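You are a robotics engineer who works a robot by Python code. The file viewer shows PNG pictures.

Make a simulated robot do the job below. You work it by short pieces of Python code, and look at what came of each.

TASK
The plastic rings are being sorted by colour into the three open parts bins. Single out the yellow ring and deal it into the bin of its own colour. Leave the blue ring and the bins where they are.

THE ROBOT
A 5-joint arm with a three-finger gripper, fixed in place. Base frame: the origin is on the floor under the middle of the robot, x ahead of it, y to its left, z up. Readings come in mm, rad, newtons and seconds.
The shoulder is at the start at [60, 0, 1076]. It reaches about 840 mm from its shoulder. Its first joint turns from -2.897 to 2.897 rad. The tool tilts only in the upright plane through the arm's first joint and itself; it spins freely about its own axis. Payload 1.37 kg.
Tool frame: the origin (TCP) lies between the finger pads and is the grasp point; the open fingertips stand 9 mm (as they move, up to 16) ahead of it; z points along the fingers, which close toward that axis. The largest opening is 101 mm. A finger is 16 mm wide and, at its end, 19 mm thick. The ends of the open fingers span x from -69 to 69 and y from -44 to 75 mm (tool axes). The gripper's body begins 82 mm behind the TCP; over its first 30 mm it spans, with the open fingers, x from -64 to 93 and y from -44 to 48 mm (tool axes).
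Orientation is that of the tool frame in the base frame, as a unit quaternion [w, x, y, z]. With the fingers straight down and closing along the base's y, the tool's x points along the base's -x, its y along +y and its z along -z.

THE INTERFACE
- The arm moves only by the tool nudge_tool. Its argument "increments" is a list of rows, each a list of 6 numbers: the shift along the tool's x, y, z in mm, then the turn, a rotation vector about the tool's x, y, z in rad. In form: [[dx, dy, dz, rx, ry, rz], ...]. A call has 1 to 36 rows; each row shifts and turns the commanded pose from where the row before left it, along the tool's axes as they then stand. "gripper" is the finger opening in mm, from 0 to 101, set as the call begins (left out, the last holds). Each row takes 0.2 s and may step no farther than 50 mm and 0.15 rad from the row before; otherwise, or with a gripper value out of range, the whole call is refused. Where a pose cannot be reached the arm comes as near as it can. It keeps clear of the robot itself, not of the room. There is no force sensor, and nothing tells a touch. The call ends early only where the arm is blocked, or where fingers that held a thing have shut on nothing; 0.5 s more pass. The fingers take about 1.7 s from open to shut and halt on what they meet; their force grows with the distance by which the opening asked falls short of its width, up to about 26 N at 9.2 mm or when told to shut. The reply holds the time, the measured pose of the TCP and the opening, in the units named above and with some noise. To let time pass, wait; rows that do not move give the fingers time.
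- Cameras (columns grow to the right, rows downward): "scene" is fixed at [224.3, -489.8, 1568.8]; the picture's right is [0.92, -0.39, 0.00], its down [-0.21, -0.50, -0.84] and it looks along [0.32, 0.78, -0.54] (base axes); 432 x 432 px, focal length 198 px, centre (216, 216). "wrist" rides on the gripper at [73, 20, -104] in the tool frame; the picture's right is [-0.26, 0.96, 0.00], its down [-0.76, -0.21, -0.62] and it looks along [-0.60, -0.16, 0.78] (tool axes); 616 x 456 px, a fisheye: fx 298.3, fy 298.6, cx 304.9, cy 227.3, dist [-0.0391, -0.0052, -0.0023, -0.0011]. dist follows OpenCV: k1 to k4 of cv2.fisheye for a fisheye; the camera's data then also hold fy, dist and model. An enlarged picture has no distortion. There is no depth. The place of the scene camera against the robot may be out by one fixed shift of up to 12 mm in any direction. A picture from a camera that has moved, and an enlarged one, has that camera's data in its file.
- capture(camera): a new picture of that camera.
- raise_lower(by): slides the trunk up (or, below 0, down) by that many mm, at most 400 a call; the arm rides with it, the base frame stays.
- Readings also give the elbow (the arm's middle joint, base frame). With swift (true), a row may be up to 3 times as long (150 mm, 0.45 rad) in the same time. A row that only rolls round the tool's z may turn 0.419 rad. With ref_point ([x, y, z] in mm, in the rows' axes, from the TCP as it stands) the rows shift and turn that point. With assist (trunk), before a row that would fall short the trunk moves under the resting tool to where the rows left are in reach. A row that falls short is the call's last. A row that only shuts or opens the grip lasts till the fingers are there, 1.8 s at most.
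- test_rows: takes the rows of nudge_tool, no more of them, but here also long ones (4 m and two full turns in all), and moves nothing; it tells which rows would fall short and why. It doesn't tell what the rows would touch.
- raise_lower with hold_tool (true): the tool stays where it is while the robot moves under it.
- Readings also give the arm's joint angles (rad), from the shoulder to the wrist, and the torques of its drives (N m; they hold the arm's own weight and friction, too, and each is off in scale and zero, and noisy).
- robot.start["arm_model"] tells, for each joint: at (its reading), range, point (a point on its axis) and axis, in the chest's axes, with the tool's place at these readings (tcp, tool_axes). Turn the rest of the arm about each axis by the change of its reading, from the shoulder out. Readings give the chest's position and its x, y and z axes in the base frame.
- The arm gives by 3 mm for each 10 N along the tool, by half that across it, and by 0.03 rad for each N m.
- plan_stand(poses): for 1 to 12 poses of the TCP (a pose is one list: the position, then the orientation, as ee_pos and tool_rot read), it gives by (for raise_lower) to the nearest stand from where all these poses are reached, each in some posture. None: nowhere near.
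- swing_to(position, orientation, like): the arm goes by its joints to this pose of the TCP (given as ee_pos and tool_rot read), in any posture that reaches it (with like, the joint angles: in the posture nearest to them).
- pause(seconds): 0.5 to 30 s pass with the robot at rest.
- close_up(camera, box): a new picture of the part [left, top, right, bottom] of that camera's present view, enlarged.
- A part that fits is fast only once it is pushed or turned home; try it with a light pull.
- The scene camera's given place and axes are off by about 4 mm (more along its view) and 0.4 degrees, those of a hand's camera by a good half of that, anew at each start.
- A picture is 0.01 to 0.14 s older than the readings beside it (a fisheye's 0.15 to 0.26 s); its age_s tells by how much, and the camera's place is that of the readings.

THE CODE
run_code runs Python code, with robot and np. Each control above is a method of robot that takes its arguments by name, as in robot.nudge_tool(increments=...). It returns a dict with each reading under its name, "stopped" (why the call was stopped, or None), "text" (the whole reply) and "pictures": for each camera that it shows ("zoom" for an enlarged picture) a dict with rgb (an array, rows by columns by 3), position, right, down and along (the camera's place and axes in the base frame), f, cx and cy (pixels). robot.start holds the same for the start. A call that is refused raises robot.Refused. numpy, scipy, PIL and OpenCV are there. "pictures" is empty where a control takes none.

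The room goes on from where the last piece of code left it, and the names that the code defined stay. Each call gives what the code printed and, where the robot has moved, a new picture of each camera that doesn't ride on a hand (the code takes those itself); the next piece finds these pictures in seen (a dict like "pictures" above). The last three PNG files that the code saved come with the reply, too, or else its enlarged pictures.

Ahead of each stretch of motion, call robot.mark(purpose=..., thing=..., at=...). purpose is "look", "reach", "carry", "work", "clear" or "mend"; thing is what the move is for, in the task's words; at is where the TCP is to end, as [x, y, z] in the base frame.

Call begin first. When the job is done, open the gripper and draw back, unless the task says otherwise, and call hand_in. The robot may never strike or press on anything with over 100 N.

Request:
begin()

```text
The code runs in /workdir/runs/start0.
clock: 0.0
ee_pos: [289.0, 307.7, 1191.6]
tool_rot: [0.0, 0.0, 1.0, -0.001]
opening: 98.3
joint angles: [-0.929, 0.255, 0.0, 1.321, 0.0, 1.566, 0.929]
joint torques: [0.1, -11.08, 0.11, -6.18, -0.03, -0.06, -0.07]
elbow: [131.5, 94.5, 1394.4]
trunk travel left (down, up): [-475.0, 115.0]
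chest position: [-0.4, 2.2, 1075.1]
chest axes: [[1.0, -0.0002, 0.0006], [0.0002, 1.0, -0.0014], [-0.0006, 0.0014, 1.0]]
at 0 s; pictures: scene
```

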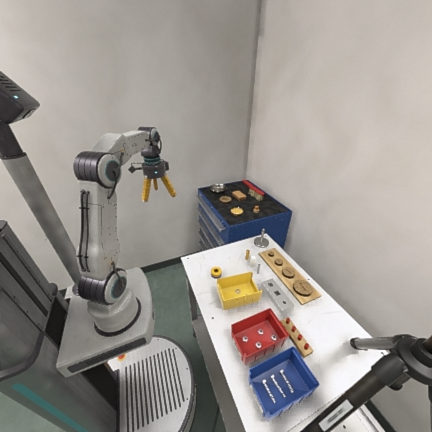

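```python
import json
from PIL import Image
s=robot.start
print(s.keys())
for k,v in s.items():
    if k not in('pictures','text'): print(k,v)
p=s['pictures']['scene']
print({k:v for k,v in p.items() if k!='rgb'})
r=robot.close_up(camera='scene',box=[180,220,380,420])
print(r['text'])
print(r['pictures']['zoom']['rgb'].shape)
Image.fromarray(r['pictures']['zoom']['rgb']).save('a.png')
r=robot.close_up(camera='scene',box=[200,235,280,315])
Image.fromarray(r['pictures']['zoom']['rgb']).save('b.png')
r=robot.capture(camera='wrist')
Image.fromarray(r['pictures']['wrist']['rgb']).save('c.png')
print({k:v for k,v in r['pictures']['wrist'].items() if k!='rgb'})
```

```text
dict_keys(['stopped', 'text', 'clock', 'ee_pos', 'tool_rot', 'opening', 'joint angles', 'joint torques', 'elbow', 'trunk travel left (down, up)', 'chest position', 'chest axes', 'pictures', 'arm_model'])
stopped None
clock 0.0
ee_pos [289.0, 307.7, 1191.6]
tool_rot [0.0, 0.0, 1.0, -0.001]
opening 98.3
joint angles [-0.929, 0.255, 0.0, 1.321, 0.0, 1.566, 0.929]
joint torques [0.1, -11.08, 0.11, -6.18, -0.03, -0.06, -0.07]
elbow [131.5, 94.5, 1394.4]
trunk travel left (down, up) [-475.0, 115.0]
chest position [-0.4, 2.2, 1075.1]
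chest axes [[1.0, -0.0002, 0.0006], [0.0002, 1.0, -0.0014], [-0.0006, 0.0014, 1.0]]
arm_model {'at': [-0.92834, 0.25534, 0.0, 1.32069, 0.0, 1.56539, 0.92799], 'range': [[-2.86234, 2.86234], [-1.46608, 2.05949], [0.0, 0.0], [0.03491, 2.56563], [0.0, 0.0], [-2.00713, 2.00713], [-3.00197, 3.00197]], 'point': [[60.5, -1.3, -156.3], [60.6, -1.5, 0.0], [76.0, 18.8, 98.1], [132.2, 93.4, 318.1], [182.8, 161.0, 352.7], [290.1, 304.3, 351.9], [290.0, 304.4, 281.9]], 'axis': [[-0.0006, 0.0014, -1.0], [-0.8006, 0.5992, 0.0013], [0.0, 0.0, 0.0], [-0.8006, 0.5992, 0.0013], [0.0, 0.0, 0.0], [-0.8006, 0.5992, 0.0013], [-0.0005, 0.0016, -1.0]], 'slides': [False, False, False, False, False, False, False], 'tcp': [289.9, 304.7, 117.0], 'tool_axes': [[-1.0, -0.0004, 0.0005], [-0.0004, 1.0, 0.0016], [-0.0005, 0.0016, -1.0]]}
{'position': array([ 224.3, -489.8, 1568.8]), 'right': array([ 0.9226, -0.3857,  0.    ]), 'down': array([-0.2092, -0.5005, -0.8401]), 'along': array([ 0.324 ,  0.7751, -0.5424]), 'f': 197.9, 'cx': 216.0, 'cy': 216.0, 'age_s': 0.048}
2.16 times; it has an f, cx and cy of its own
(432, 432, 3)
{'position': array([ 215.5,  327.9, 1295.7]), 'right': array([ 0.2643,  0.9644, -0.0019]), 'down': array([ 0.756 , -0.206 ,  0.6213]), 'along': array([ 0.5987, -0.1656, -0.7836]), 'f': 298.3, 'cx': 304.9, 'cy': 227.3, 'fy': 298.6, 'dist': array([-0.0391, -0.0052, -0.0023, -0.0011]), 'model': 'fisheye', 'age_s': 0.227}
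at 0 s; pictures: a.png, b.png, c.png
```

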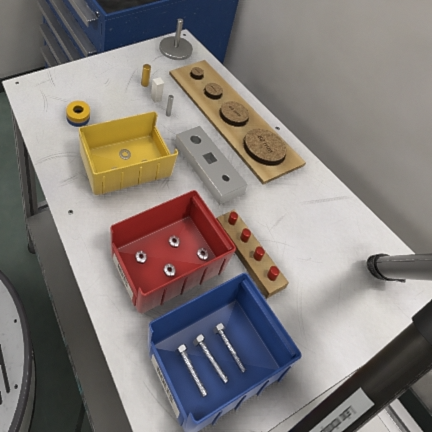

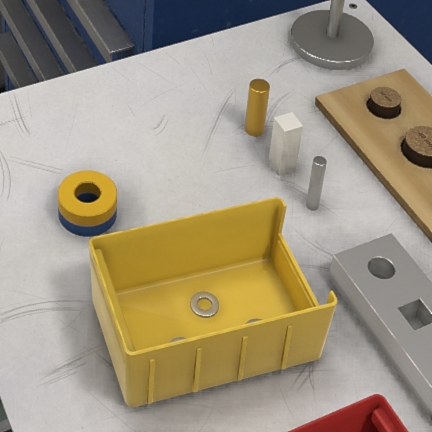

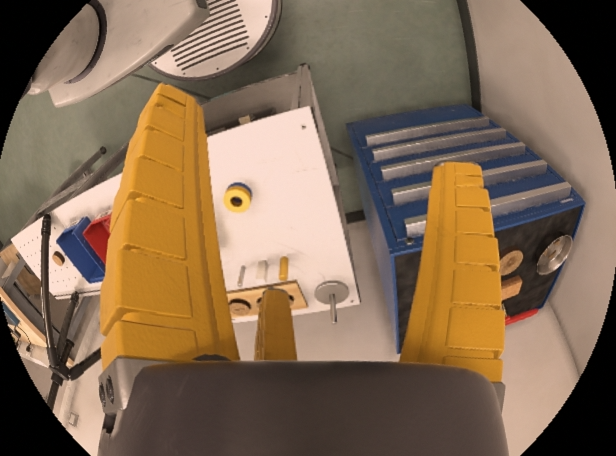

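```python
r1=robot.close_up(camera='scene',box=[198,254,234,290])
z1=r1['pictures']['zoom']; print(r1['text'],{k:v for k,v in z1.items() if k!='rgb'})
Image.fromarray(z1['rgb']).resize((864,864),Image.LANCZOS).save('a.png')
r2=robot.close_up(camera='wrist',box=[198,167,278,227])
z2=r2['pictures']['zoom']; print(r2['text'],{k:v for k,v in z2.items() if k!='rgb'},z2['rgb'].shape)
Image.fromarray(z2['rgb']).save('b.png')
```

```text
12.00 times; it has an f, cx and cy of its own {'position': array([ 224.3, -489.8, 1568.8]), 'right': array([ 0.9226, -0.3857,  0.    ]), 'down': array([-0.2092, -0.5005, -0.8401]), 'along': array([ 0.324 ,  0.7751, -0.5424]), 'f': 2374.3, 'cx': 216.0, 'cy': -456.0, 'age_s': 0.048}
7.05 times; it has an f, cx and cy of its own {'position': array([ 215.5,  327.9, 1295.7]), 'right': array([ 0.2643,  0.9644, -0.0019]), 'down': array([ 0.756 , -0.206 ,  0.6213]), 'along': array([ 0.5987, -0.1656, -0.7836]), 'f': 2104.0, 'cx': 806.1, 'cy': 535.9, 'age_s': 0.227} (616, 616, 3)
at 0 s; pictures: a.png, b.png
```

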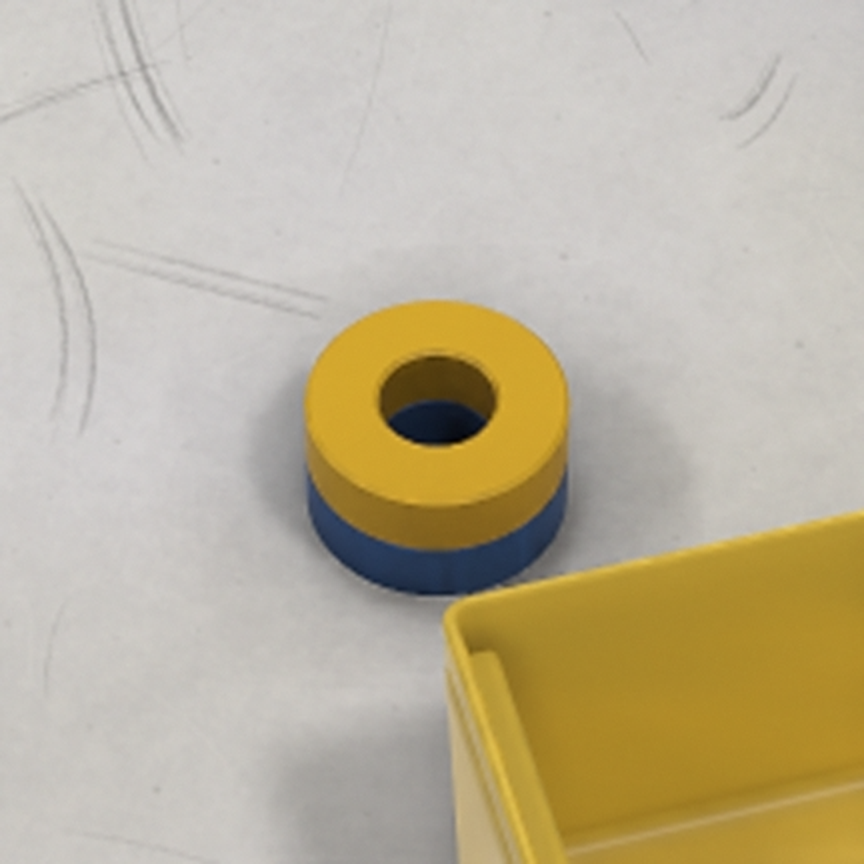

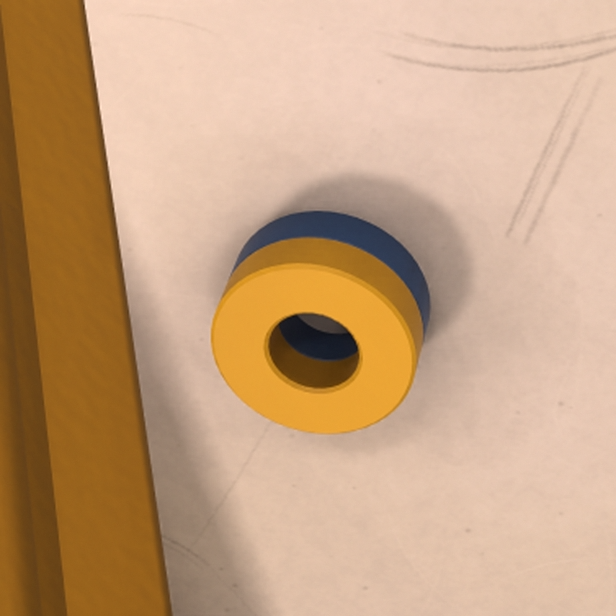

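```python
import cv2
def ray(c,u,v):
    if c.get('model')=='fisheye':
        K=np.array([[c['f'],0,c['cx']],[0,c['fy'],c['cy']],[0,0,1]])
        x,y=cv2.fisheye.undistortPoints(np.array([[[u,v]]],float),K,np.array(c['dist']))[0,0]
    else:
        x,y=(u-c['cx'])/c['f'],(v-c['cy'])/c['f']
    d=c['along']+x*c['right']+y*c['down']
    return np.array(c['position']),d/np.linalg.norm(d)
def tri(rs):
    A=np.zeros((3,3));b=np.zeros(3)
    for o,d in rs:
        M=np.eye(3)-np.outer(d,d);A+=M;b+=M@o
    p=np.linalg.solve(A,b)
    return p,[float(np.linalg.norm(np.cross(p-o,d))) for o,d in rs]
def onz(c,u,v,z):
    o,d=ray(c,u,v);return o+d*(z-o[2])/d[2]
def proj(c,P):
    P=np.atleast_2d(P)-c['position']
    X=np.stack([P@c['right'],P@c['down'],P@c['along']],1)
    if c.get('model')=='fisheye':
        K=np.array([[c['f'],0,c['cx']],[0,c['fy'],c['cy']],[0,0,1]])
        return cv2.fisheye.projectPoints(X[None],np.zeros(3),np.zeros(3),K,np.array(c['dist']))[0][0]
    return np.stack([c['cx']+c['f']*X[:,0]/X[:,2],c['cy']+c['f']*X[:,1]/X[:,2]],1)
P,e=tri([ray(z1,437.5/2,401/2),ray(z2,314,351)])
print(P,e)
for c,pts in ((z1,[(305/2,403/2),(569/2,403/2),(437/2,299/2),(437/2,506/2)]),(z2,[(211,340),(417,360),(303,265),(326,433)])):
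    print([onz(c,u,v,P[2]).round(1) for u,v in pts])
    print([np.linalg.norm(onz(c,u,v,P[2])-P) for u,v in pts])
# heights
q=onz(z1,437/2,506/2,P[2])
for v in (549,595):
    o,d=ray(z1,437/2,v/2);t=np.linalg.norm((q-o)[:2])/np.linalg.norm(d[:2]);print(o+t*d)
r3=robot.close_up(camera='scene',box=[208,258,272,322])
z3=r3['pictures']['zoom']
Image.fromarray(z3['rgb']).resize((864,864),Image.LANCZOS).save('a.png')
w0=robot.capture(camera='wrist')['pictures']['wrist']
Image.fromarray(w0['rgb']).resize((1232,912),Image.LANCZOS).save('b.png')
r4=robot.close_up(camera='wrist',box=[180,100,380,330])
z4=r4['pictures']['zoom']
Image.fromarray(z4['rgb']).save('c.png')
```

```text
[479.48952857 119.14008073 826.96063908] [0.6774175472016466, 0.6774175472015576]
[array([455.4, 129.3, 827. ]), array([504.4, 108.8, 827. ]), array([490.6, 144.6, 827. ]), array([469.8,  94.9, 827. ])]
[np.float64(26.19109891850685), np.float64(27.02141082096704), np.float64(27.775802021494048), np.float64(26.10733434166561)]
[array([468.3,  94.2, 827. ]), array([488.6, 144.5, 827. ]), array([453.4, 127.1, 827. ]), array([504.4, 111.5, 827. ])]
[np.float64(27.29585321102423), np.float64(26.97632186032997), np.float64(27.24106402544668), np.float64(26.054069228054324)]
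[469.79041394  94.90113523 814.38151255]
[469.79774818  94.89805585 800.71994166]
at 0 s; pictures: a.png, b.png, c.png
```

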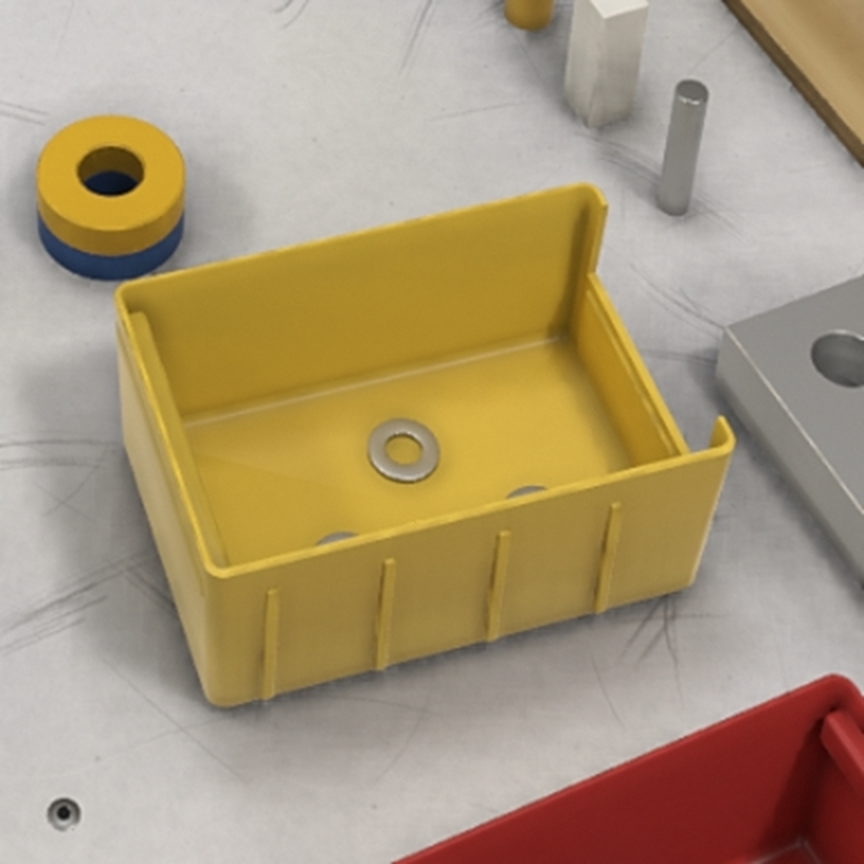

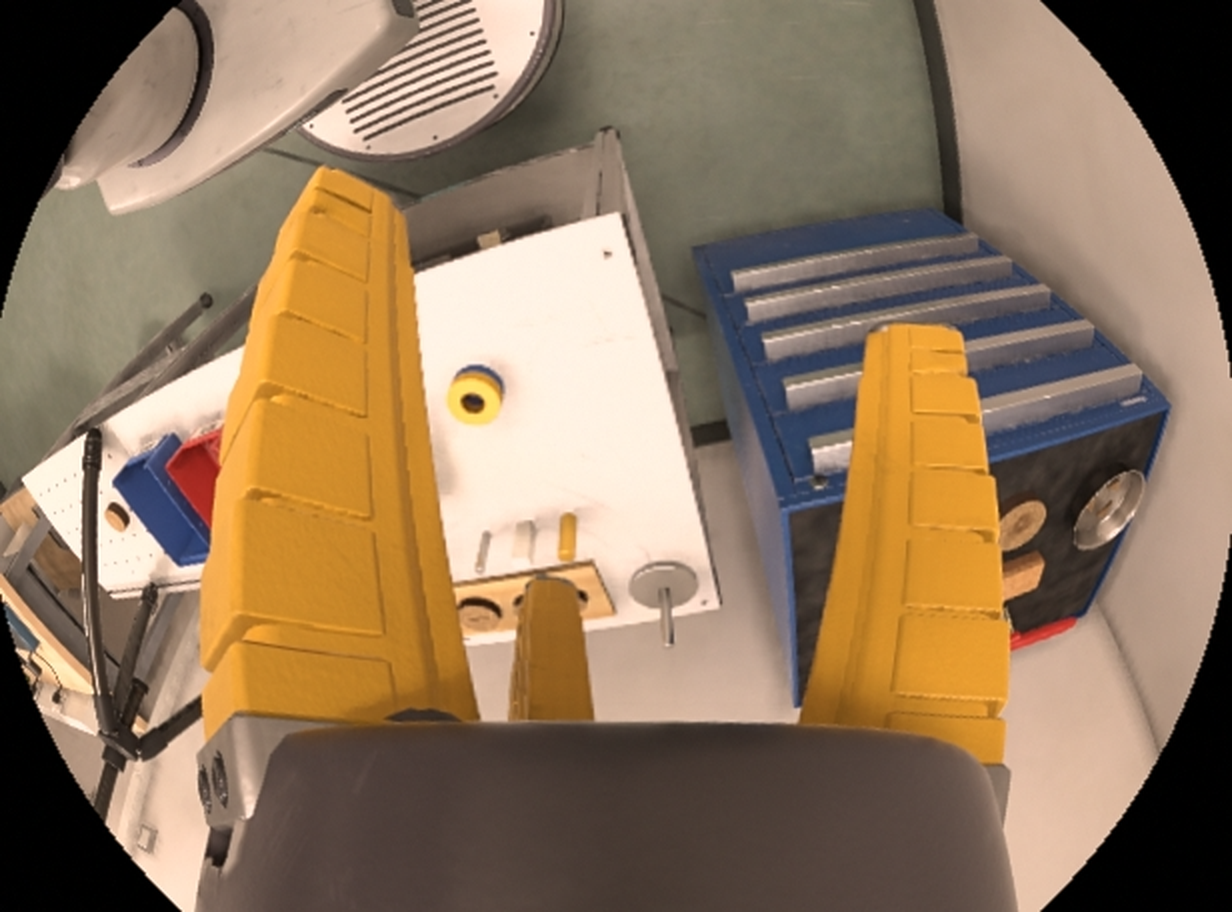

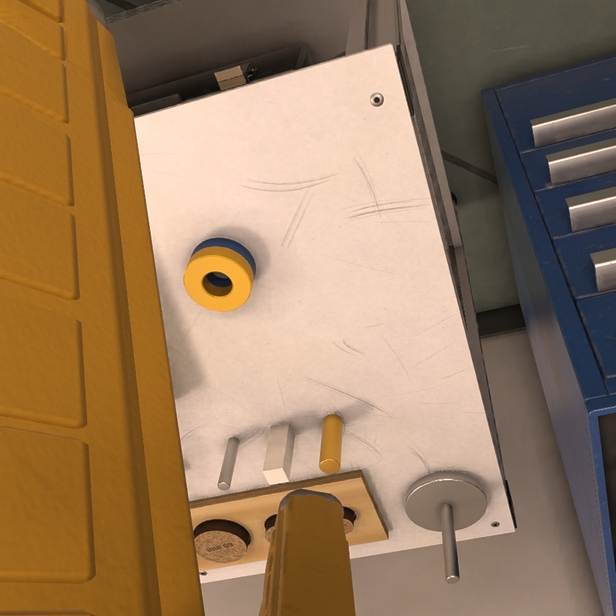

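```python
zt=800.7
B={}
for n,(u,v) in dict(nl=(215,707),nr=(694,585),fl_in=(150,425),fr_in=(572,340),washer=(403,450),w2=(340,560),w3=(530,515)).items():
    B[n]=onz(z3,u/2,v/2,zt); print(n,B[n].round(1))
for n,(u,v) in dict(nl=(214,574),nr=(731,447)).items():
    o,d=ray(z3,u/2,v/2);t=np.linalg.norm((B[n]-o)[:2])/np.linalg.norm(d[:2]);print(n,o+t*d)
for zz in (865,870,875):
    print(zz,[onz(z3,u/2,v/2,zz).round(0) for u,v in [(212,577),(735,448),(598,182),(115,286)]])
r5=robot.close_up(camera='scene',box=[115,135,190,210])
z5=r5['pictures']['zoom']
Image.fromarray(z5['rgb']).resize((864,864),Image.LANCZOS).save('a.png')
print(proj(z5,np.array(robot.start['ee_pos']))*2)
r6=robot.close_up(camera='scene',box=[170,220,290,340])
z6=r6['pictures']['zoom']
Image.fromarray(z6['rgb']).resize((864,864),Image.LANCZOS).save('b.png')
```

```text
nl [437.  -65.5 800.7]
nr [594.6 -86.9 800.7]
fl_in [458.8  34.4 800.7]
fr_in [607.8   9.6 800.7]
washer [532.7  -7.1 800.7]
w2 [494.8 -35.5 800.7]
w3 [559.3 -44.8 800.7]
nl [435.45704238 -64.76591843 867.18838584]
nr [596.68507496 -88.77803655 871.1818171 ]
865 [array([435., -64., 865.]), array([601., -86., 865.]), array([617.,  20., 865.]), array([450.,  43., 865.])]
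870 [array([434., -67., 870.]), array([598., -89., 870.]), array([615.,  17., 870.]), array([448.,  40., 870.])]
875 [array([432., -70., 875.]), array([596., -92., 875.]), array([612.,  13., 875.]), array([446.,  36., 875.])]
[[493.84484441 674.38405967]]
at 0 s; pictures: a.png, b.png
```

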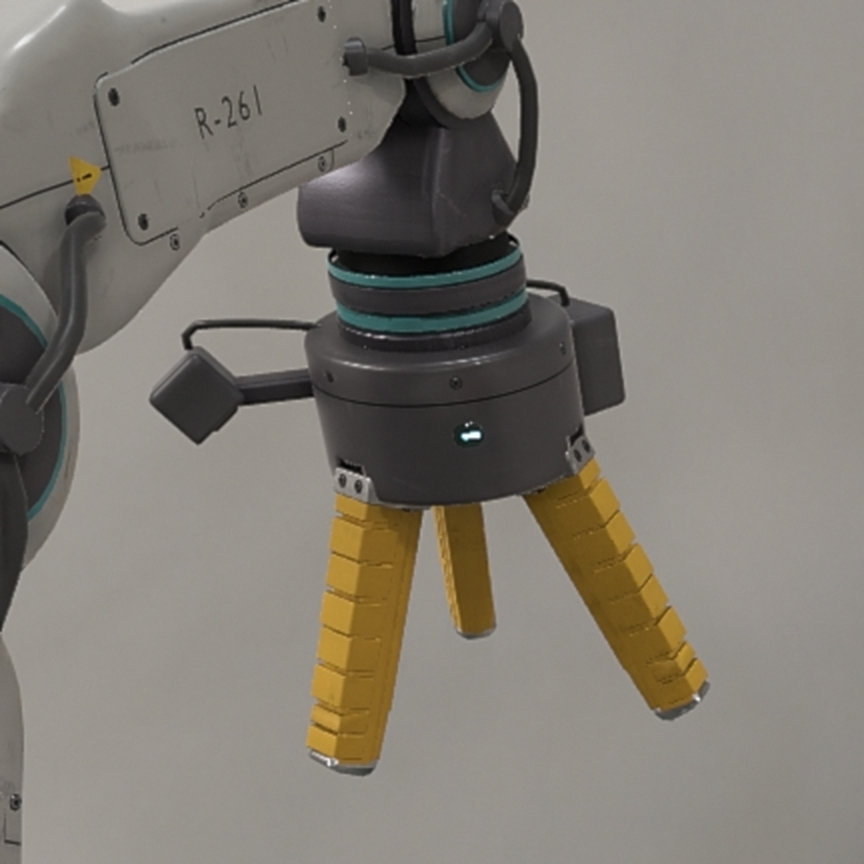

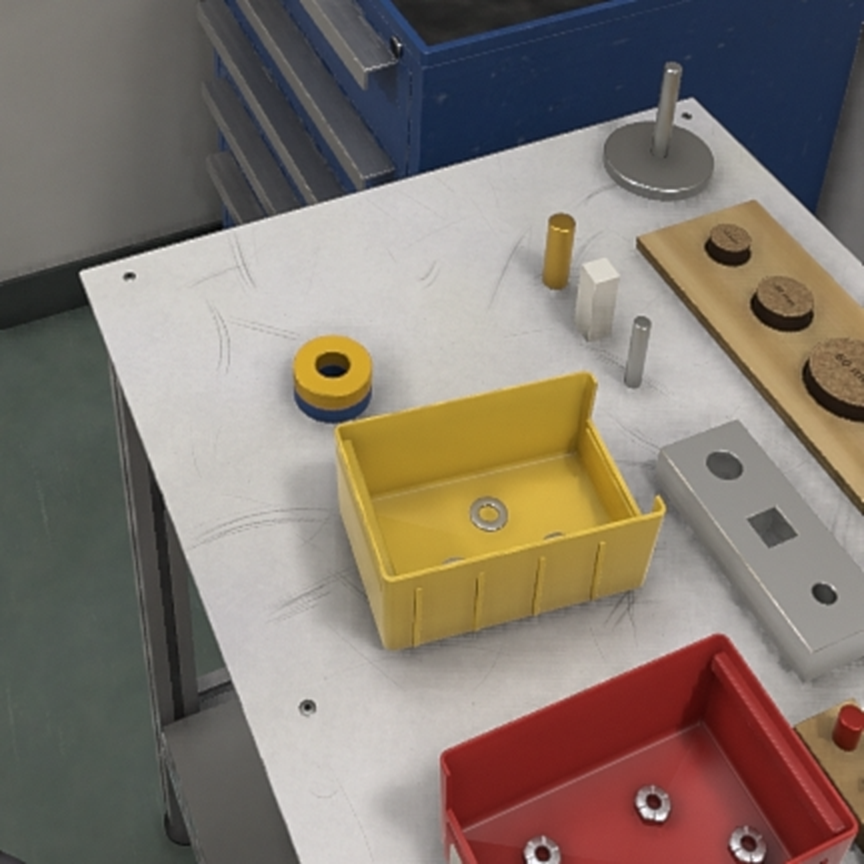

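```python
from scipy.spatial.transform import Rotation as Rot, Slerp
def Rq(q): return Rot.from_quat([q[1],q[2],q[3],q[0]])
def Rdown(yaw): return Rot.from_euler('z',yaw)*Rot.from_quat([0,1,0,0])
def state(n=5):
    rs=[robot.capture(camera='scene') for _ in range(n)]
    return rs
rs=state(4)
print(rs[0].keys())
for r in rs: print(r.get('ee_pos'),r.get('tool_rot'),r.get('opening'),r.get('clock'))
def rows_for(p0,R0,pts,Rs):
    rows=[];p=np.array(p0,float);R=R0
    for q,Q in zip(pts,Rs):
        rows.append([float(x) for x in np.r_[R.inv().apply(q-p),(R.inv()*Q).as_rotvec()]]);p=q;R=Q
    return rows
def ease(n):
    t=np.arange(1,n+1)/n
    return (1-np.cos(np.pi*t))/2
def bez(ctrl,s):
    ctrl=np.array(ctrl,float)
    t=np.linspace(0,1,400)[:,None,None]
    c=np.repeat(ctrl[None],400,0)
    while c.shape[1]>1: c=c[:,:-1]*(1-t)+c[:,1:]*t
    c=c[:,0];L=np.r_[0,np.cumsum(np.linalg.norm(np.diff(c,axis=0),axis=1))]
    return np.stack([np.interp(s*L[-1],L,c[:,i]) for i in range(3)],1)
p0=np.array(robot.start['ee_pos']);R0=Rq(robot.start['tool_rot'])
YAW=np.radians(-7.8);RG=Rdown(YAW)
s_=ease(16)
pts=bez([p0,[440,158,1060],[479.5,119,960],[479.5,119,880]],s_)
Rs=Slerp([0,1],Rot.concatenate([R0,RG]))(s_)
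rows1=rows_for(p0,R0,pts,Rs)
print(np.round(rows1,3))
print(robot.test_rows(increments=rows1)['text'])
q=RG.as_quat();q=[q[3],q[0],q[1],q[2]]
print(robot.plan_stand(poses=[[479,119,830]+list(map(float,q)),[524,-34,820]+list(map(float,q)),[524,-34,960]+list(map(float,q))])['text'])
a=robot.close_up(camera='scene',box=[135,165,181,211])['pictures']['zoom'];zf0=a
Image.fromarray(a['rgb']).resize((864,864),Image.LANCZOS).save('a.png')
```

```text
dict_keys(['stopped', 'text', 'taken', 'pictures'])
None None None None
None None None None
None None None None
None None None None
[[-2.4780e+00 -2.4520e+00  2.1700e+00 -0.0000e+00  0.0000e+00  1.0000e-03]
 [-7.3250e+00 -7.2300e+00  6.4780e+00 -0.0000e+00  0.0000e+00  4.0000e-03]
 [-1.1863e+01 -1.1619e+01  1.0690e+01 -0.0000e+00  0.0000e+00  6.0000e-03]
 [-1.5897e+01 -1.5373e+01  1.4741e+01 -0.0000e+00  0.0000e+00  8.0000e-03]
 [-1.9227e+01 -1.8280e+01  1.8569e+01 -0.0000e+00  0.0000e+00  1.0000e-02]
 [-2.1661e+01 -2.0171e+01  2.2111e+01 -0.0000e+00  0.0000e+00  1.2000e-02]
 [-2.3008e+01 -2.0923e+01  2.5294e+01 -0.0000e+00  0.0000e+00  1.3000e-02]
 [-2.3099e+01 -2.0469e+01  2.8021e+01 -0.0000e+00  0.0000e+00  1.3000e-02]
 [-2.1800e+01 -1.8803e+01  3.0141e+01 -0.0000e+00  0.0000e+00  1.3000e-02]
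 [-1.9070e+01 -1.6007e+01  3.1398e+01 -0.0000e+00  0.0000e+00  1.3000e-02]
 [-1.5065e+01 -1.2316e+01  3.1378e+01 -0.0000e+00  0.0000e+00  1.2000e-02]
 [-1.0306e+01 -8.2210e+00  2.9549e+01 -0.0000e+00  0.0000e+00  1.0000e-02]
 [-5.7390e+00 -4.4790e+00  2.5538e+01 -0.0000e+00  0.0000e+00  8.0000e-03]
 [-2.3570e+00 -1.8060e+00  1.9514e+01 -0.0000e+00  0.0000e+00  6.0000e-03]
 [-5.7300e-01 -4.3300e-01  1.2137e+01 -0.0000e+00  0.0000e+00  4.0000e-03]
 [-3.9000e-02 -2.9000e-02  4.1060e+00 -0.0000e+00  0.0000e+00  1.0000e-03]]
every row is in reach
by: 0.0
at 0 s; pictures: scene, a.png
```

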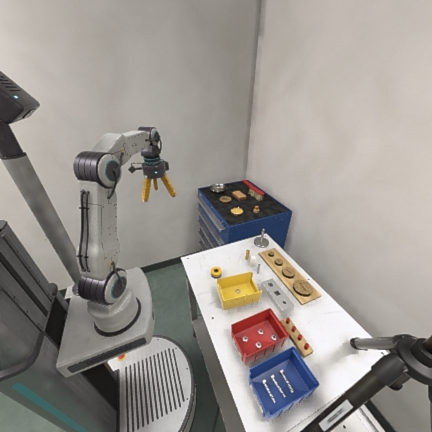

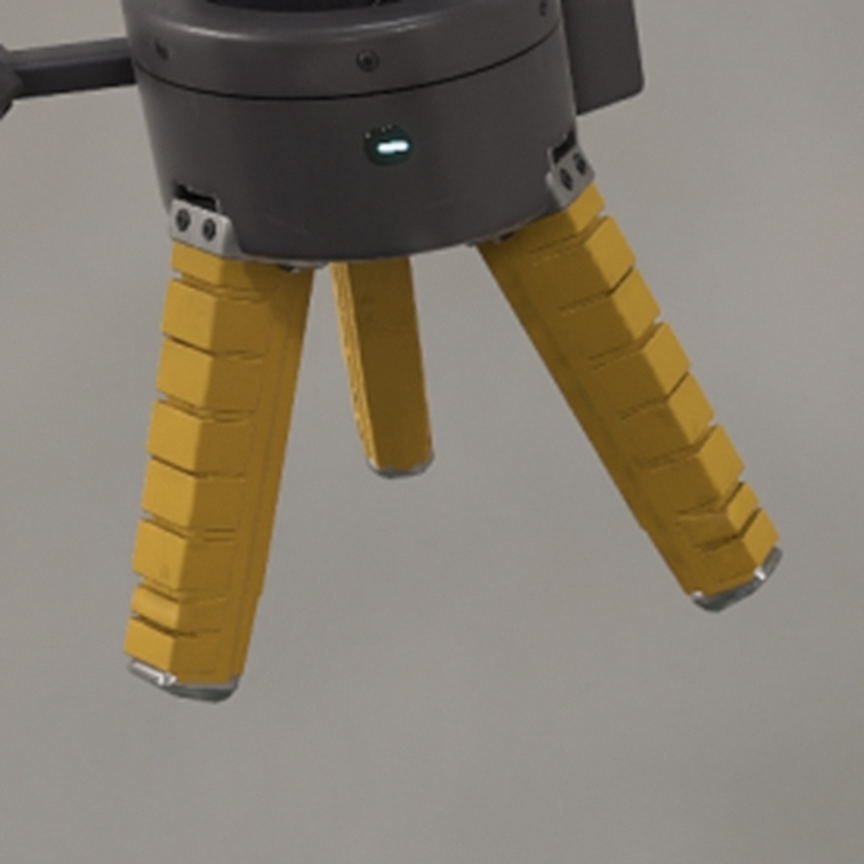

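```python
robot.mark(purpose='reach',thing='yellow ring',at=[479.5,119,832])
r=robot.nudge_tool(increments=rows1,gripper=72)
print(r['text']);rA=r
wA=robot.capture(camera='wrist')['pictures']['wrist']
Image.fromarray(wA['rgb']).resize((1232,912),Image.LANCZOS).save('a.png')
u,v=proj(wA,P)[0];print(u,v)
zA=robot.close_up(camera='wrist',box=[int(u-75),int(v-85),int(u+75),int(v+65)])['pictures']['zoom']
Image.fromarray(zA['rgb']).save('b.png')
sA=robot.close_up(camera='scene',box=[190,236,242,288])['pictures']['zoom']
Image.fromarray(sA['rgb']).resize((864,864),Image.LANCZOS).save('c.png')
for c in (wA,zA,sA): print({k:v for k,v in c.items() if k!='rgb'})
```

```text
clock: 4.0
ee_pos: [480.2, 120.1, 880.6]
tool_rot: [0.0, 0.068, 0.998, -0.001]
opening: 70.6
joint angles: [-0.276, 0.726, 0.0, 1.772, 0.0, 0.644, 0.41]
joint torques: [0.16, -16.07, 0.05, -4.68, -0.02, -0.05, -0.08]
elbow: [304.3, 70.3, 1305.3]
joints allow a turn about the tool's z of: [2.443, -3.316]
trunk travel left (down, up): [-475.0, 115.0]
chest position: [-0.0, 1.2, 1076.8]
chest axes: [[1.0, 0.0, -0.0001], [0.0, 1.0, -0.0011], [0.0001, 0.0011, 1.0]]
302.85746410157685 159.708140172089
{'position': array([411.5, 149.6, 984.5]), 'right': array([ 3.927e-01,  9.196e-01, -8.000e-04]), 'down': array([ 0.7219, -0.3077,  0.6198]), 'along': array([ 0.5698, -0.2441, -0.7847]), 'f': 298.3, 'cx': 304.9, 'cy': 227.3, 'fy': 298.6, 'dist': array([-0.0391, -0.0052, -0.0023, -0.0011]), 'model': 'fisheye', 'age_s': 0.23}
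{'position': array([411.5, 149.6, 984.5]), 'right': array([ 3.927e-01,  9.196e-01, -8.000e-04]), 'down': array([ 0.7219, -0.3077,  0.6198]), 'along': array([ 0.5698, -0.2441, -0.7847]), 'f': 1065.6, 'cx': 320.5, 'cy': 627.8, 'age_s': 0.23}
{'position': array([ 224.3, -489.8, 1568.8]), 'right': array([ 0.9226, -0.3857,  0.    ]), 'down': array([-0.2092, -0.5005, -0.8401]), 'along': array([ 0.324 ,  0.7751, -0.5424]), 'f': 1643.7, 'cx': 216.0, 'cy': -166.2, 'age_s': 0.05}
at 4 s; pictures: scene, a.png, b.png, c.png
```

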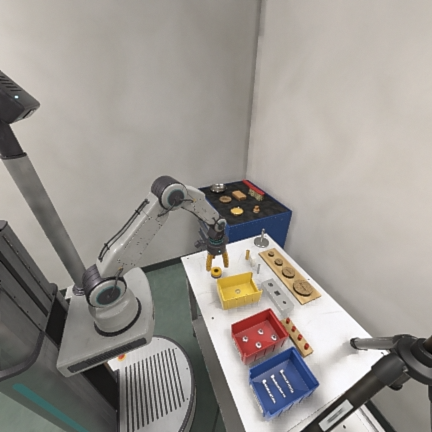

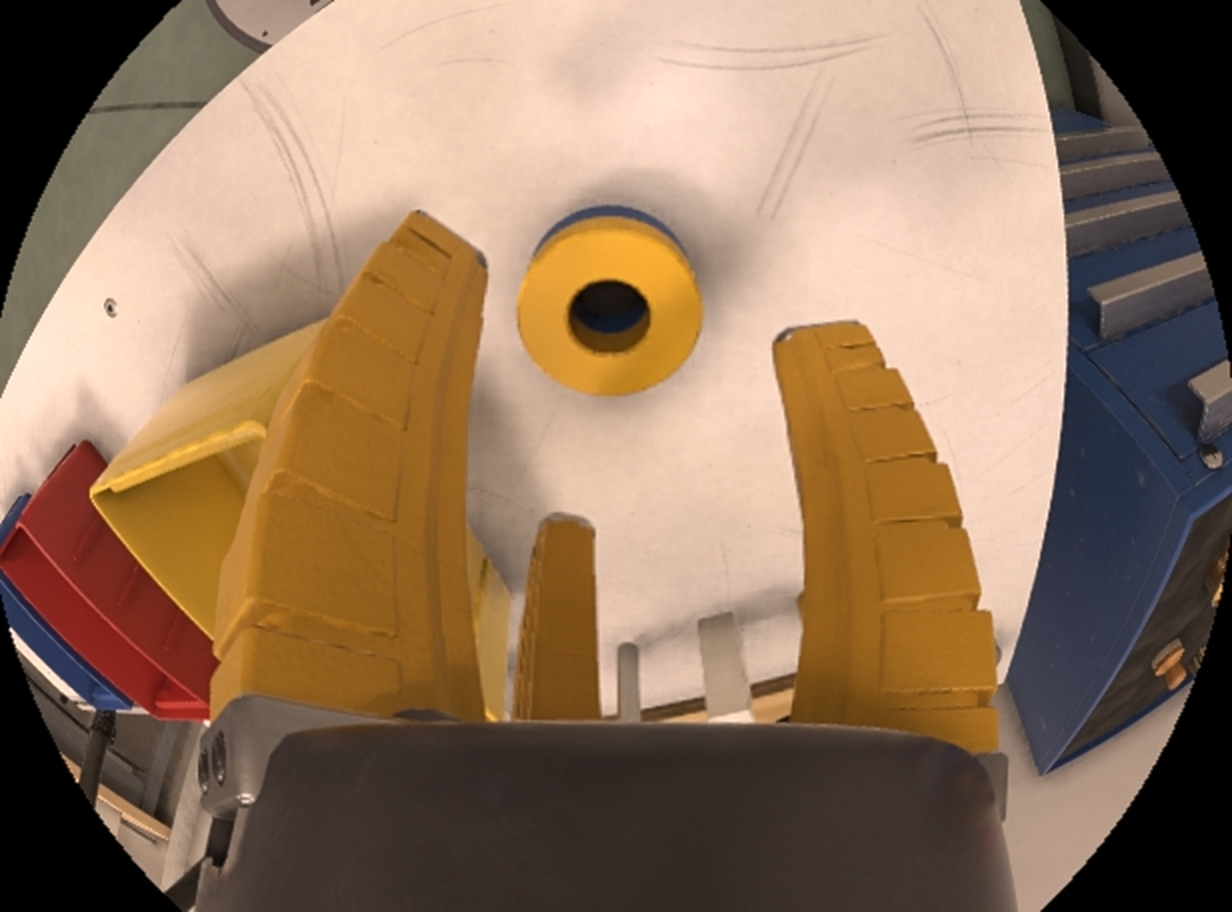

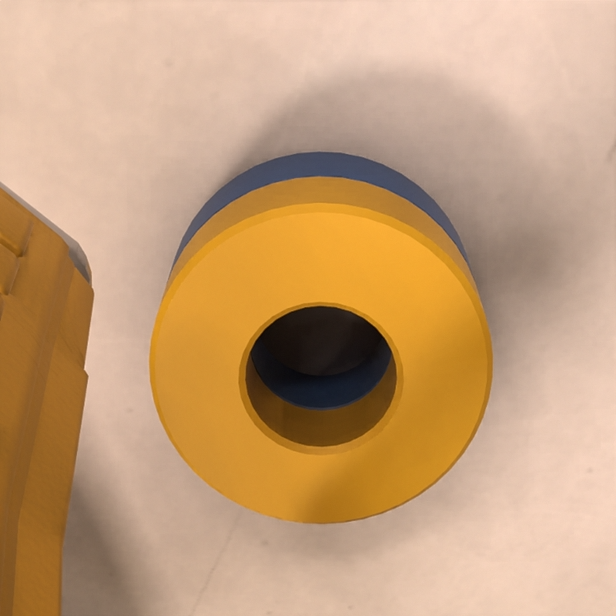

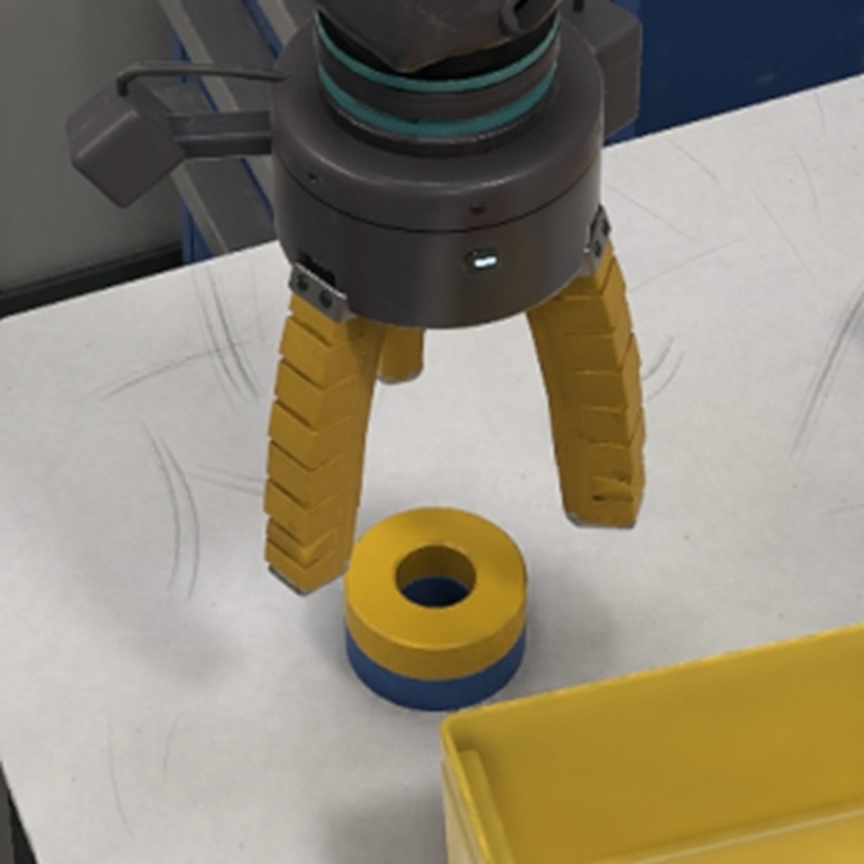

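```python
f1=robot.close_up(camera='wrist',box=[165,92,265,192])['pictures']['zoom']
f2=robot.close_up(camera='wrist',box=[370,145,470,245])['pictures']['zoom']
f3=robot.close_up(camera='wrist',box=[232,245,332,345])['pictures']['zoom']
Image.fromarray(np.hstack([f1['rgb'],f2['rgb'],f3['rgb']])).save('a.png')
sB=robot.close_up(camera='scene',box=[202,250,232,280])['pictures']['zoom']
Image.fromarray(sB['rgb']).resize((1080,1080),Image.LANCZOS).save('b.png')
print(tri([ray(z2,314,351),ray(zA,321,380)]))
print(tri([ray(z1,437.5/2,401/2),ray(zA,321,380)]))
for zz in (820,824,827,830):
    c=onz(zA,321,380,zz)
    print(zz,c,np.linalg.norm(onz(zA,150,363,zz)-onz(zA,492,363,zz)),np.linalg.norm(onz(z2,211,340,zz)-onz(z2,417,360,zz)),np.linalg.norm(onz(z1,305/2,403/2,zz)-onz(z1,569/2,403/2,zz)))
```

```text
(array([477.7194614 , 120.71639033, 829.98910399]), [0.6825215009628127, 0.6825215009628285])
(array([480.33718039, 120.22518557, 825.96647387]), [0.18859359397447875, 0.18859359397432943])
820 [482.71536373 119.11781985 820.        ] 56.2387172870244 55.03752317727654 53.711627321718225
824 [480.98368315 119.85902788 824.        ] 54.87121048369252 54.574731306960935 53.42470623559792
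827 [479.68492272 120.4149339  827.        ] 53.845580381193585 54.227637404224296 53.20951542100766
830 [478.38616229 120.97083992 830.        ] 52.81995027869467 53.88054350148768 52.9943246064175
at 4 s; pictures: a.png, b.png
```

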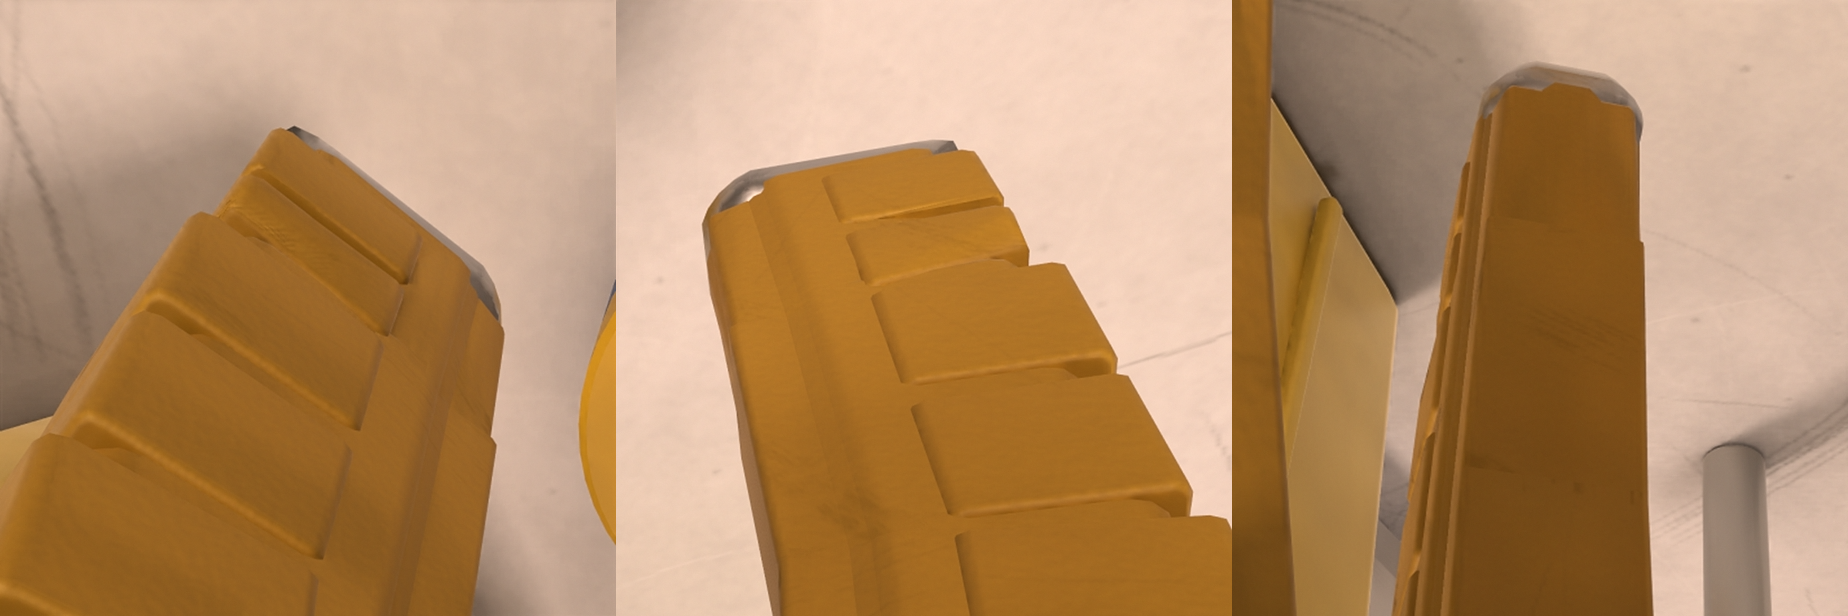

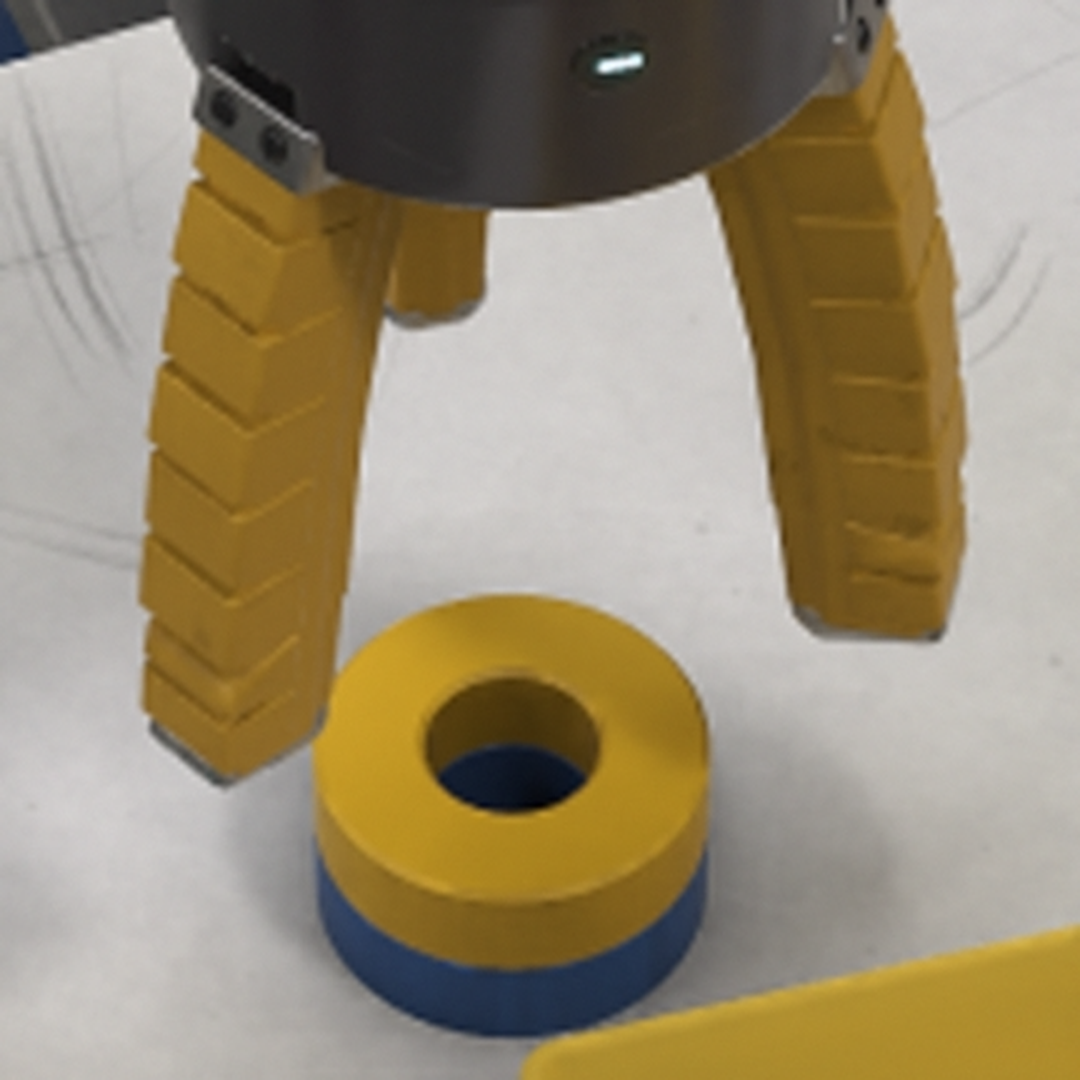

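```python
from scipy.optimize import least_squares
from scipy import ndimage as ni
pA=np.array(rA['ee_pos']);RA=Rq(rA['tool_rot'])
k=432/1080
for n,a,b in (('f1 outer',(f1,293,127),(150,736)),('f3 inner',(f3,341,68),(806,622)),('f2 inner corner',(f2,128,171),(400,326))):
    p,e=tri([ray(*a),ray(sB,b[0]*k,b[1]*k)]);t=RA.inv().apply(p-pA);print(n,p.round(1),np.round(e,2),t.round(1),np.hypot(*t[:2]))
# finger tips by plane constraint
def plane_hit(c,u,v,n,dist,p=pA,R=RA):
    o,d=ray(c,u,v);o=R.inv().apply(o-p);d=R.inv().apply(d);n=np.array(n);return o+d*(dist-o@n)/(d@n)
print('f2 side',plane_hit(f2,135,169,[1,0,0],7.5),plane_hit(f2,335,141,[1,0,0],7.5))
n1=[0.5,0.866,0]
print('f1 side',plane_hit(f1,297,126,n1,7.5),plane_hit(f1,482,265,n1,7.5))
# edge fit of ring
def edges(c,C,R,z,angs,w,kind):
    im=c['rgb'].astype(float); ch=(im[...,0]-im[...,2]) if kind=='y' else im[...,0]
    out=[]
    for a in angs:
        e=np.array([np.cos(a),np.sin(a),0]);p=np.array([C[0],C[1],z])
        q=proj(c,p+R*e)[0];t=proj(c,p+R*np.array([np.cos(a+.01),np.sin(a+.01),0]))[0]-q;t/=np.linalg.norm(t);n=np.array([t[1],-t[0]])
        s=np.linspace(-w,w,161);pp=q+s[:,None]*n
        val=ni.map_coordinates(ch,[pp[:,1]-.5,pp[:,0]-.5],order=1)
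        g=np.abs(ni.gaussian_filter1d(val,5,order=1));out.append(pp[np.argmax(g)])
    return np.array(out)
def circ(xy):
    f=lambda x:np.hypot(xy[:,0]-x[0],xy[:,1]-x[1])-x[2]
    r=least_squares(f,[480,120,27],loss='soft_l1',f_scale=.1);return r.x,np.median(np.abs(r.fun))
for name,c,C,w in (('z1',z1,(480,119.8),6),('z2',z2,(478.9,119.4),7),('zA',zA,(479.7,120.4),9)):
    a0=np.arctan2(C[1]-c['position'][1],C[0]-c['position'][0])
    e=edges(c,C,26.8,827,a0+np.linspace(-1.6,1.6,60),w,'y')
    for zz in (824,827,830):
        print(name,zz,circ(np.array([onz(c,u,v,zz) for u,v in e])))
    x,_=circ(np.array([onz(c,u,v,827) for u,v in e]))
    for zg,kind in ((814.5,'y'),(801,'b')):
        e2=edges(c,C,26.8,zg,a0+np.pi+np.linspace(-.9,.9,30),w,kind)
        f=lambda z:[np.hypot(*(onz(c,u,v,z[0])[:2]-x[:2]))-x[2] for u,v in e2]
        rr=least_squares(f,[zg],loss='soft_l1',f_scale=.1);print('   level',rr.x,np.median(np.abs(rr.fun)))
```

```text
f1 outer [422.7 103.1 870.3] [0.73 0.73] [ 54.6 -24.7  10.3] 59.933721183010285
f3 inner [512.   94.  864.6] [1.52 1.52] [-35.  -21.5  16. ] 41.09567216990761
f2 inner corner [482.1 164.4 862.3] [0.35 0.35] [ 4.1 44.2 18.2] 44.37981060170341
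f2 side [ 7.5        43.5797427  12.82585824] [ 7.5        59.33452026  9.4415304 ]
f1 side [ 55.65232544 -23.47131954   8.21773308] [ 41.89447683 -15.52798893  11.60527939]
z1 824 (array([481.16281364, 122.04919393,  26.67956874]), np.float64(0.050388516085163815))
z1 827 (array([480.12817049, 119.58470371,  26.57213293]), np.float64(0.050183307005061906))
z1 830 (array([479.09352739, 117.12021344,  26.46469705]), np.float64(0.04997809797841768))
   level [813.8388673] 0.0496036244086131
   level [800.05997622] 0.0816798385339581
z2 824 (array([480.4066687 , 117.81252535,  27.1759827 ]), np.float64(0.024078971986858377))
z2 827 (array([478.72187461, 119.14867211,  27.00314322]), np.float64(0.023928691616125874))
z2 830 (array([477.03708046, 120.48481891,  26.83030374]), np.float64(0.02377837275599859))
   level [813.95749999] 0.017086786123806874
   level [800.01457487] 0.024318023317551507
zA 824 (array([480.81185952, 119.91158488,  27.70631672]), np.float64(0.03698667066933936))
zA 827 (array([479.51616964, 120.46649462,  27.18846491]), np.float64(0.03639179966448758))
zA 830 (array([478.22048596, 121.02140445,  26.67061187]), np.float64(0.03579293902325986))
   level [814.11835971] 0.013520392263657754
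   level [800.05570261] 0.015575915305063859
at 4 s; pictures: none, as the robot has not moved
```

```python
RS=Rq(robot.start['tool_rot'])
def adj(c,d,Rt=None):
    c=dict(c);t=d[:3];w=d[3:6]
    if Rt is not None: t=Rt.apply(t);w=Rt.apply(w)
    Q=Rot.from_rotvec(w);c['position']=c['position']+t
    for kk in('right','down','along'): c[kk]=Q.apply(c[kk])
    return c
az={1:np.radians(-30),2:np.radians(90),3:np.radians(210)}
def fpt(i,side,x):
    a=az[i];return np.array([np.cos(a)*x[0]-np.sin(a)*side*x[1],np.sin(a)*x[0]+np.cos(a)*side*x[1],x[2]])
obs=[ # feat, cam, finger, side, u, v
(0,f1,1,1,293,127),(0,f2,2,-1,337,141),(0,sB,1,1,150,734),(0,sB,1,-1,225,786),(0,sB,3,1,942,641),
(1,f1,1,1,406,283),(1,f2,2,-1,222,222),(1,sB,3,1,852,578),(1,sB,1,-1,293,694),
(2,f1,1,1,388,335),(2,f2,2,-1,250,286),(2,sB,3,1,846,527),(2,sB,1,-1,297,637),
(3,f1,1,1,360,429),(3,f2,2,-1,287,383),(3,sB,3,1,837,458),(3,sB,1,-1,305,567),
(4,f1,1,1,321,558),(4,f2,2,-1,331,514),(4,sB,3,1,830,380),(4,sB,1,-1,312,481),
(5,f3,3,1,277,88),(5,f3,3,-1,400,109),(5,f2,2,-1,100,211),(5,f1,1,1,497,320),(5,sB,2,-1,392,310),(5,sB,2,1,478,297),(5,sB,3,1,797,606)]
E={}
for name,c,C,w in (('z1',z1,(480,119.8),6),('z2',z2,(478.9,119.4),7),('zA',zA,(479.7,120.4),9)):
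    a0=np.arctan2(C[1]-c['position'][1],C[0]-c['position'][0])
    E[name]=edges(c,C,26.8,827,a0+np.linspace(-1.6,1.6,30),w,'y')
def res(x):
    dw,ds,ring,F,d0=x[:6],x[6:12],x[12:16],x[16:34].reshape(6,3),x[34:40]
    out=list(dw[:3]/2)+list(dw[3:]/.004)+list(ds[:3]/7)+list(ds[3:]/.007)+list(d0[:3]/.5)+list(d0[3:]/.002)+list((F[:,1]-7.5)/1)
    for ft,c,i,sd,u,v in obs:
        p=pA+RA.apply(fpt(i,sd,F[ft]))
        if c is sB: out+=list((proj(adj(c,ds),p)[0]/k-[u,v])/3.5)
        else: out+=list((proj(adj(c,dw,RA),p)[0]-[u,v])/3)
    for name,c in(('z1',adj(z1,ds)),('z2',adj(z2,dw+d0,RS)),('zA',adj(zA,dw,RA))):
        out+=[(np.hypot(*(onz(c,u,v,ring[2])[:2]-ring[:2]))-ring[3])/{'z1':.8,'z2':.4,'zA':.2}[name] for u,v in E[name]]
    return np.array(out)
x0=np.r_[np.zeros(12),479,120,828,26.8,np.array([[60,7,10],[47,8,3],[46,8,-5],[44,8,-17],[42,8,-30],[41,7,11]]).ravel(),np.zeros(6)]
rr=least_squares(res,x0,loss='soft_l1',x_scale='jac');x=rr.x
np.set_printoptions(suppress=True,precision=3)
print(x[:6],x[6:12],x[12:16],x[16:34].reshape(6,3),sep='\n');print(rr.fun[24:24+2*len(obs)].reshape(-1,2).T.round(1))
Cv=np.linalg.inv(rr.jac.T@rr.jac);g=np.zeros(40);g[14]=1;g[33]=1;print(np.sqrt(np.diag(Cv))[12:16],np.sqrt(g@Cv@g))
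DW,DS=x[:6].copy(),x[6:12].copy();ring=x[12:16].copy()
print('tip f2',plane_hit(adj(f2,DW,RA),135,169,[1,0,0],7),plane_hit(adj(f2,DW,RA),335,141,[1,0,0],7))
print('tip f3',plane_hit(adj(f3,DW,RA),341,68,[-.866,-.5,0],x[31]+2))
```

```text
[-1.309 -0.105  0.365 -0.001 -0.002  0.001]
[-3.996  1.747  5.635 -0.002 -0.001 -0.004]
[480.348 120.595 828.706  26.845]
[[ 58.707   6.944   7.425]
 [ 46.863   7.322  -1.404]
 [ 46.086   7.693 -11.101]
 [ 44.74    7.693 -23.277]
 [ 43.153   7.39  -36.408]
 [ 39.51    5.903   7.364]]
[[-0.   0.  -0.3 -0.3 -0.7  0.1 -0.1 -0.3 -0.1 -0.2 -0.   0.2  0.3 -0.1
  -0.3  0.5 -0.1  0.2  0.1 -0.1 -0.4 -0.5 -0.4  1.1  0.5  0.8  0.2 -0.2]
 [-0.   0.7 -0.7  1.6  0.4 -0.7  0.7  0.2 -0.1  0.4 -0.4 -0.2  0.3 -0.
  -0.6 -0.5 -0.8  0.2 -0.3 -0.6  0.1  0.   0.5 -0.2  0.4  1.1  0.2  0.3]]
[0.277 0.181 2.377 0.178] 0.5866574357134529
tip f2 [ 7.    43.149 11.075] [ 7.    58.637  7.732]
tip f3 [-36.173 -20.369  13.656]
at 4 s; pictures: none, as the robot has not moved
```

```python
G=np.array([480.3,120.5,831.5])
s_=ease(6)
rows=rows_for(pA,RG,pA+(G-pA)*s_[:,None],[RG]*6)
r=robot.nudge_tool(increments=rows);print(r['text']);rB=r
wB=robot.capture(camera='wrist')['pictures']['wrist']
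zB=robot.close_up(camera='wrist',box=[195,85,435,325])['pictures']['zoom']
Image.fromarray(zB['rgb']).resize((1232,1232),Image.LANCZOS).save('a.png')
sC=robot.close_up(camera='scene',box=[202,255,232,285])['pictures']['zoom']
Image.fromarray(sC['rgb']).resize((1080,1080),Image.LANCZOS).save('b.png')
c=adj(zB,DW,Rq(r['tool_rot']));a0=np.arctan2(ring[1]-c['position'][1],ring[0]-c['position'][0])
e=edges(c,ring,26.8,ring[2],a0+np.linspace(-1.6,1.6,60),9,'y')
for zz in (827,828.7,830): print(zz,circ(np.array([onz(c,u,v,zz) for u,v in e])))
```

```text
clock: 5.5
ee_pos: [480.5, 118.7, 831.4]
tool_rot: [0.0, 0.068, 0.998, -0.001]
opening: 70.6
joint angles: [-0.276, 0.834, 0.0, 1.777, 0.0, 0.529, 0.41]
joint torques: [0.57, -16.17, -0.06, -4.2, -0.02, -0.15, -0.11]
elbow: [323.0, 73.2, 1275.7]
joints allow a turn about the tool's z of: [2.443, -3.316]
trunk travel left (down, up): [-475.0, 115.0]
chest position: [0.1, 1.3, 1076.8]
chest axes: [[1.0, 0.0, -0.0002], [0.0, 1.0, -0.0011], [0.0002, 0.0011, 1.0]]
827 (array([480.311, 121.637,  26.756]), np.float64(0.044435870066301675))
828.7 (array([479.262, 122.086,  26.337]), np.float64(0.04380157560169273))
830 (array([478.459, 122.429,  26.016]), np.float64(0.04331546388198504))
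at 6 s; pictures: scene, a.png, b.png
```

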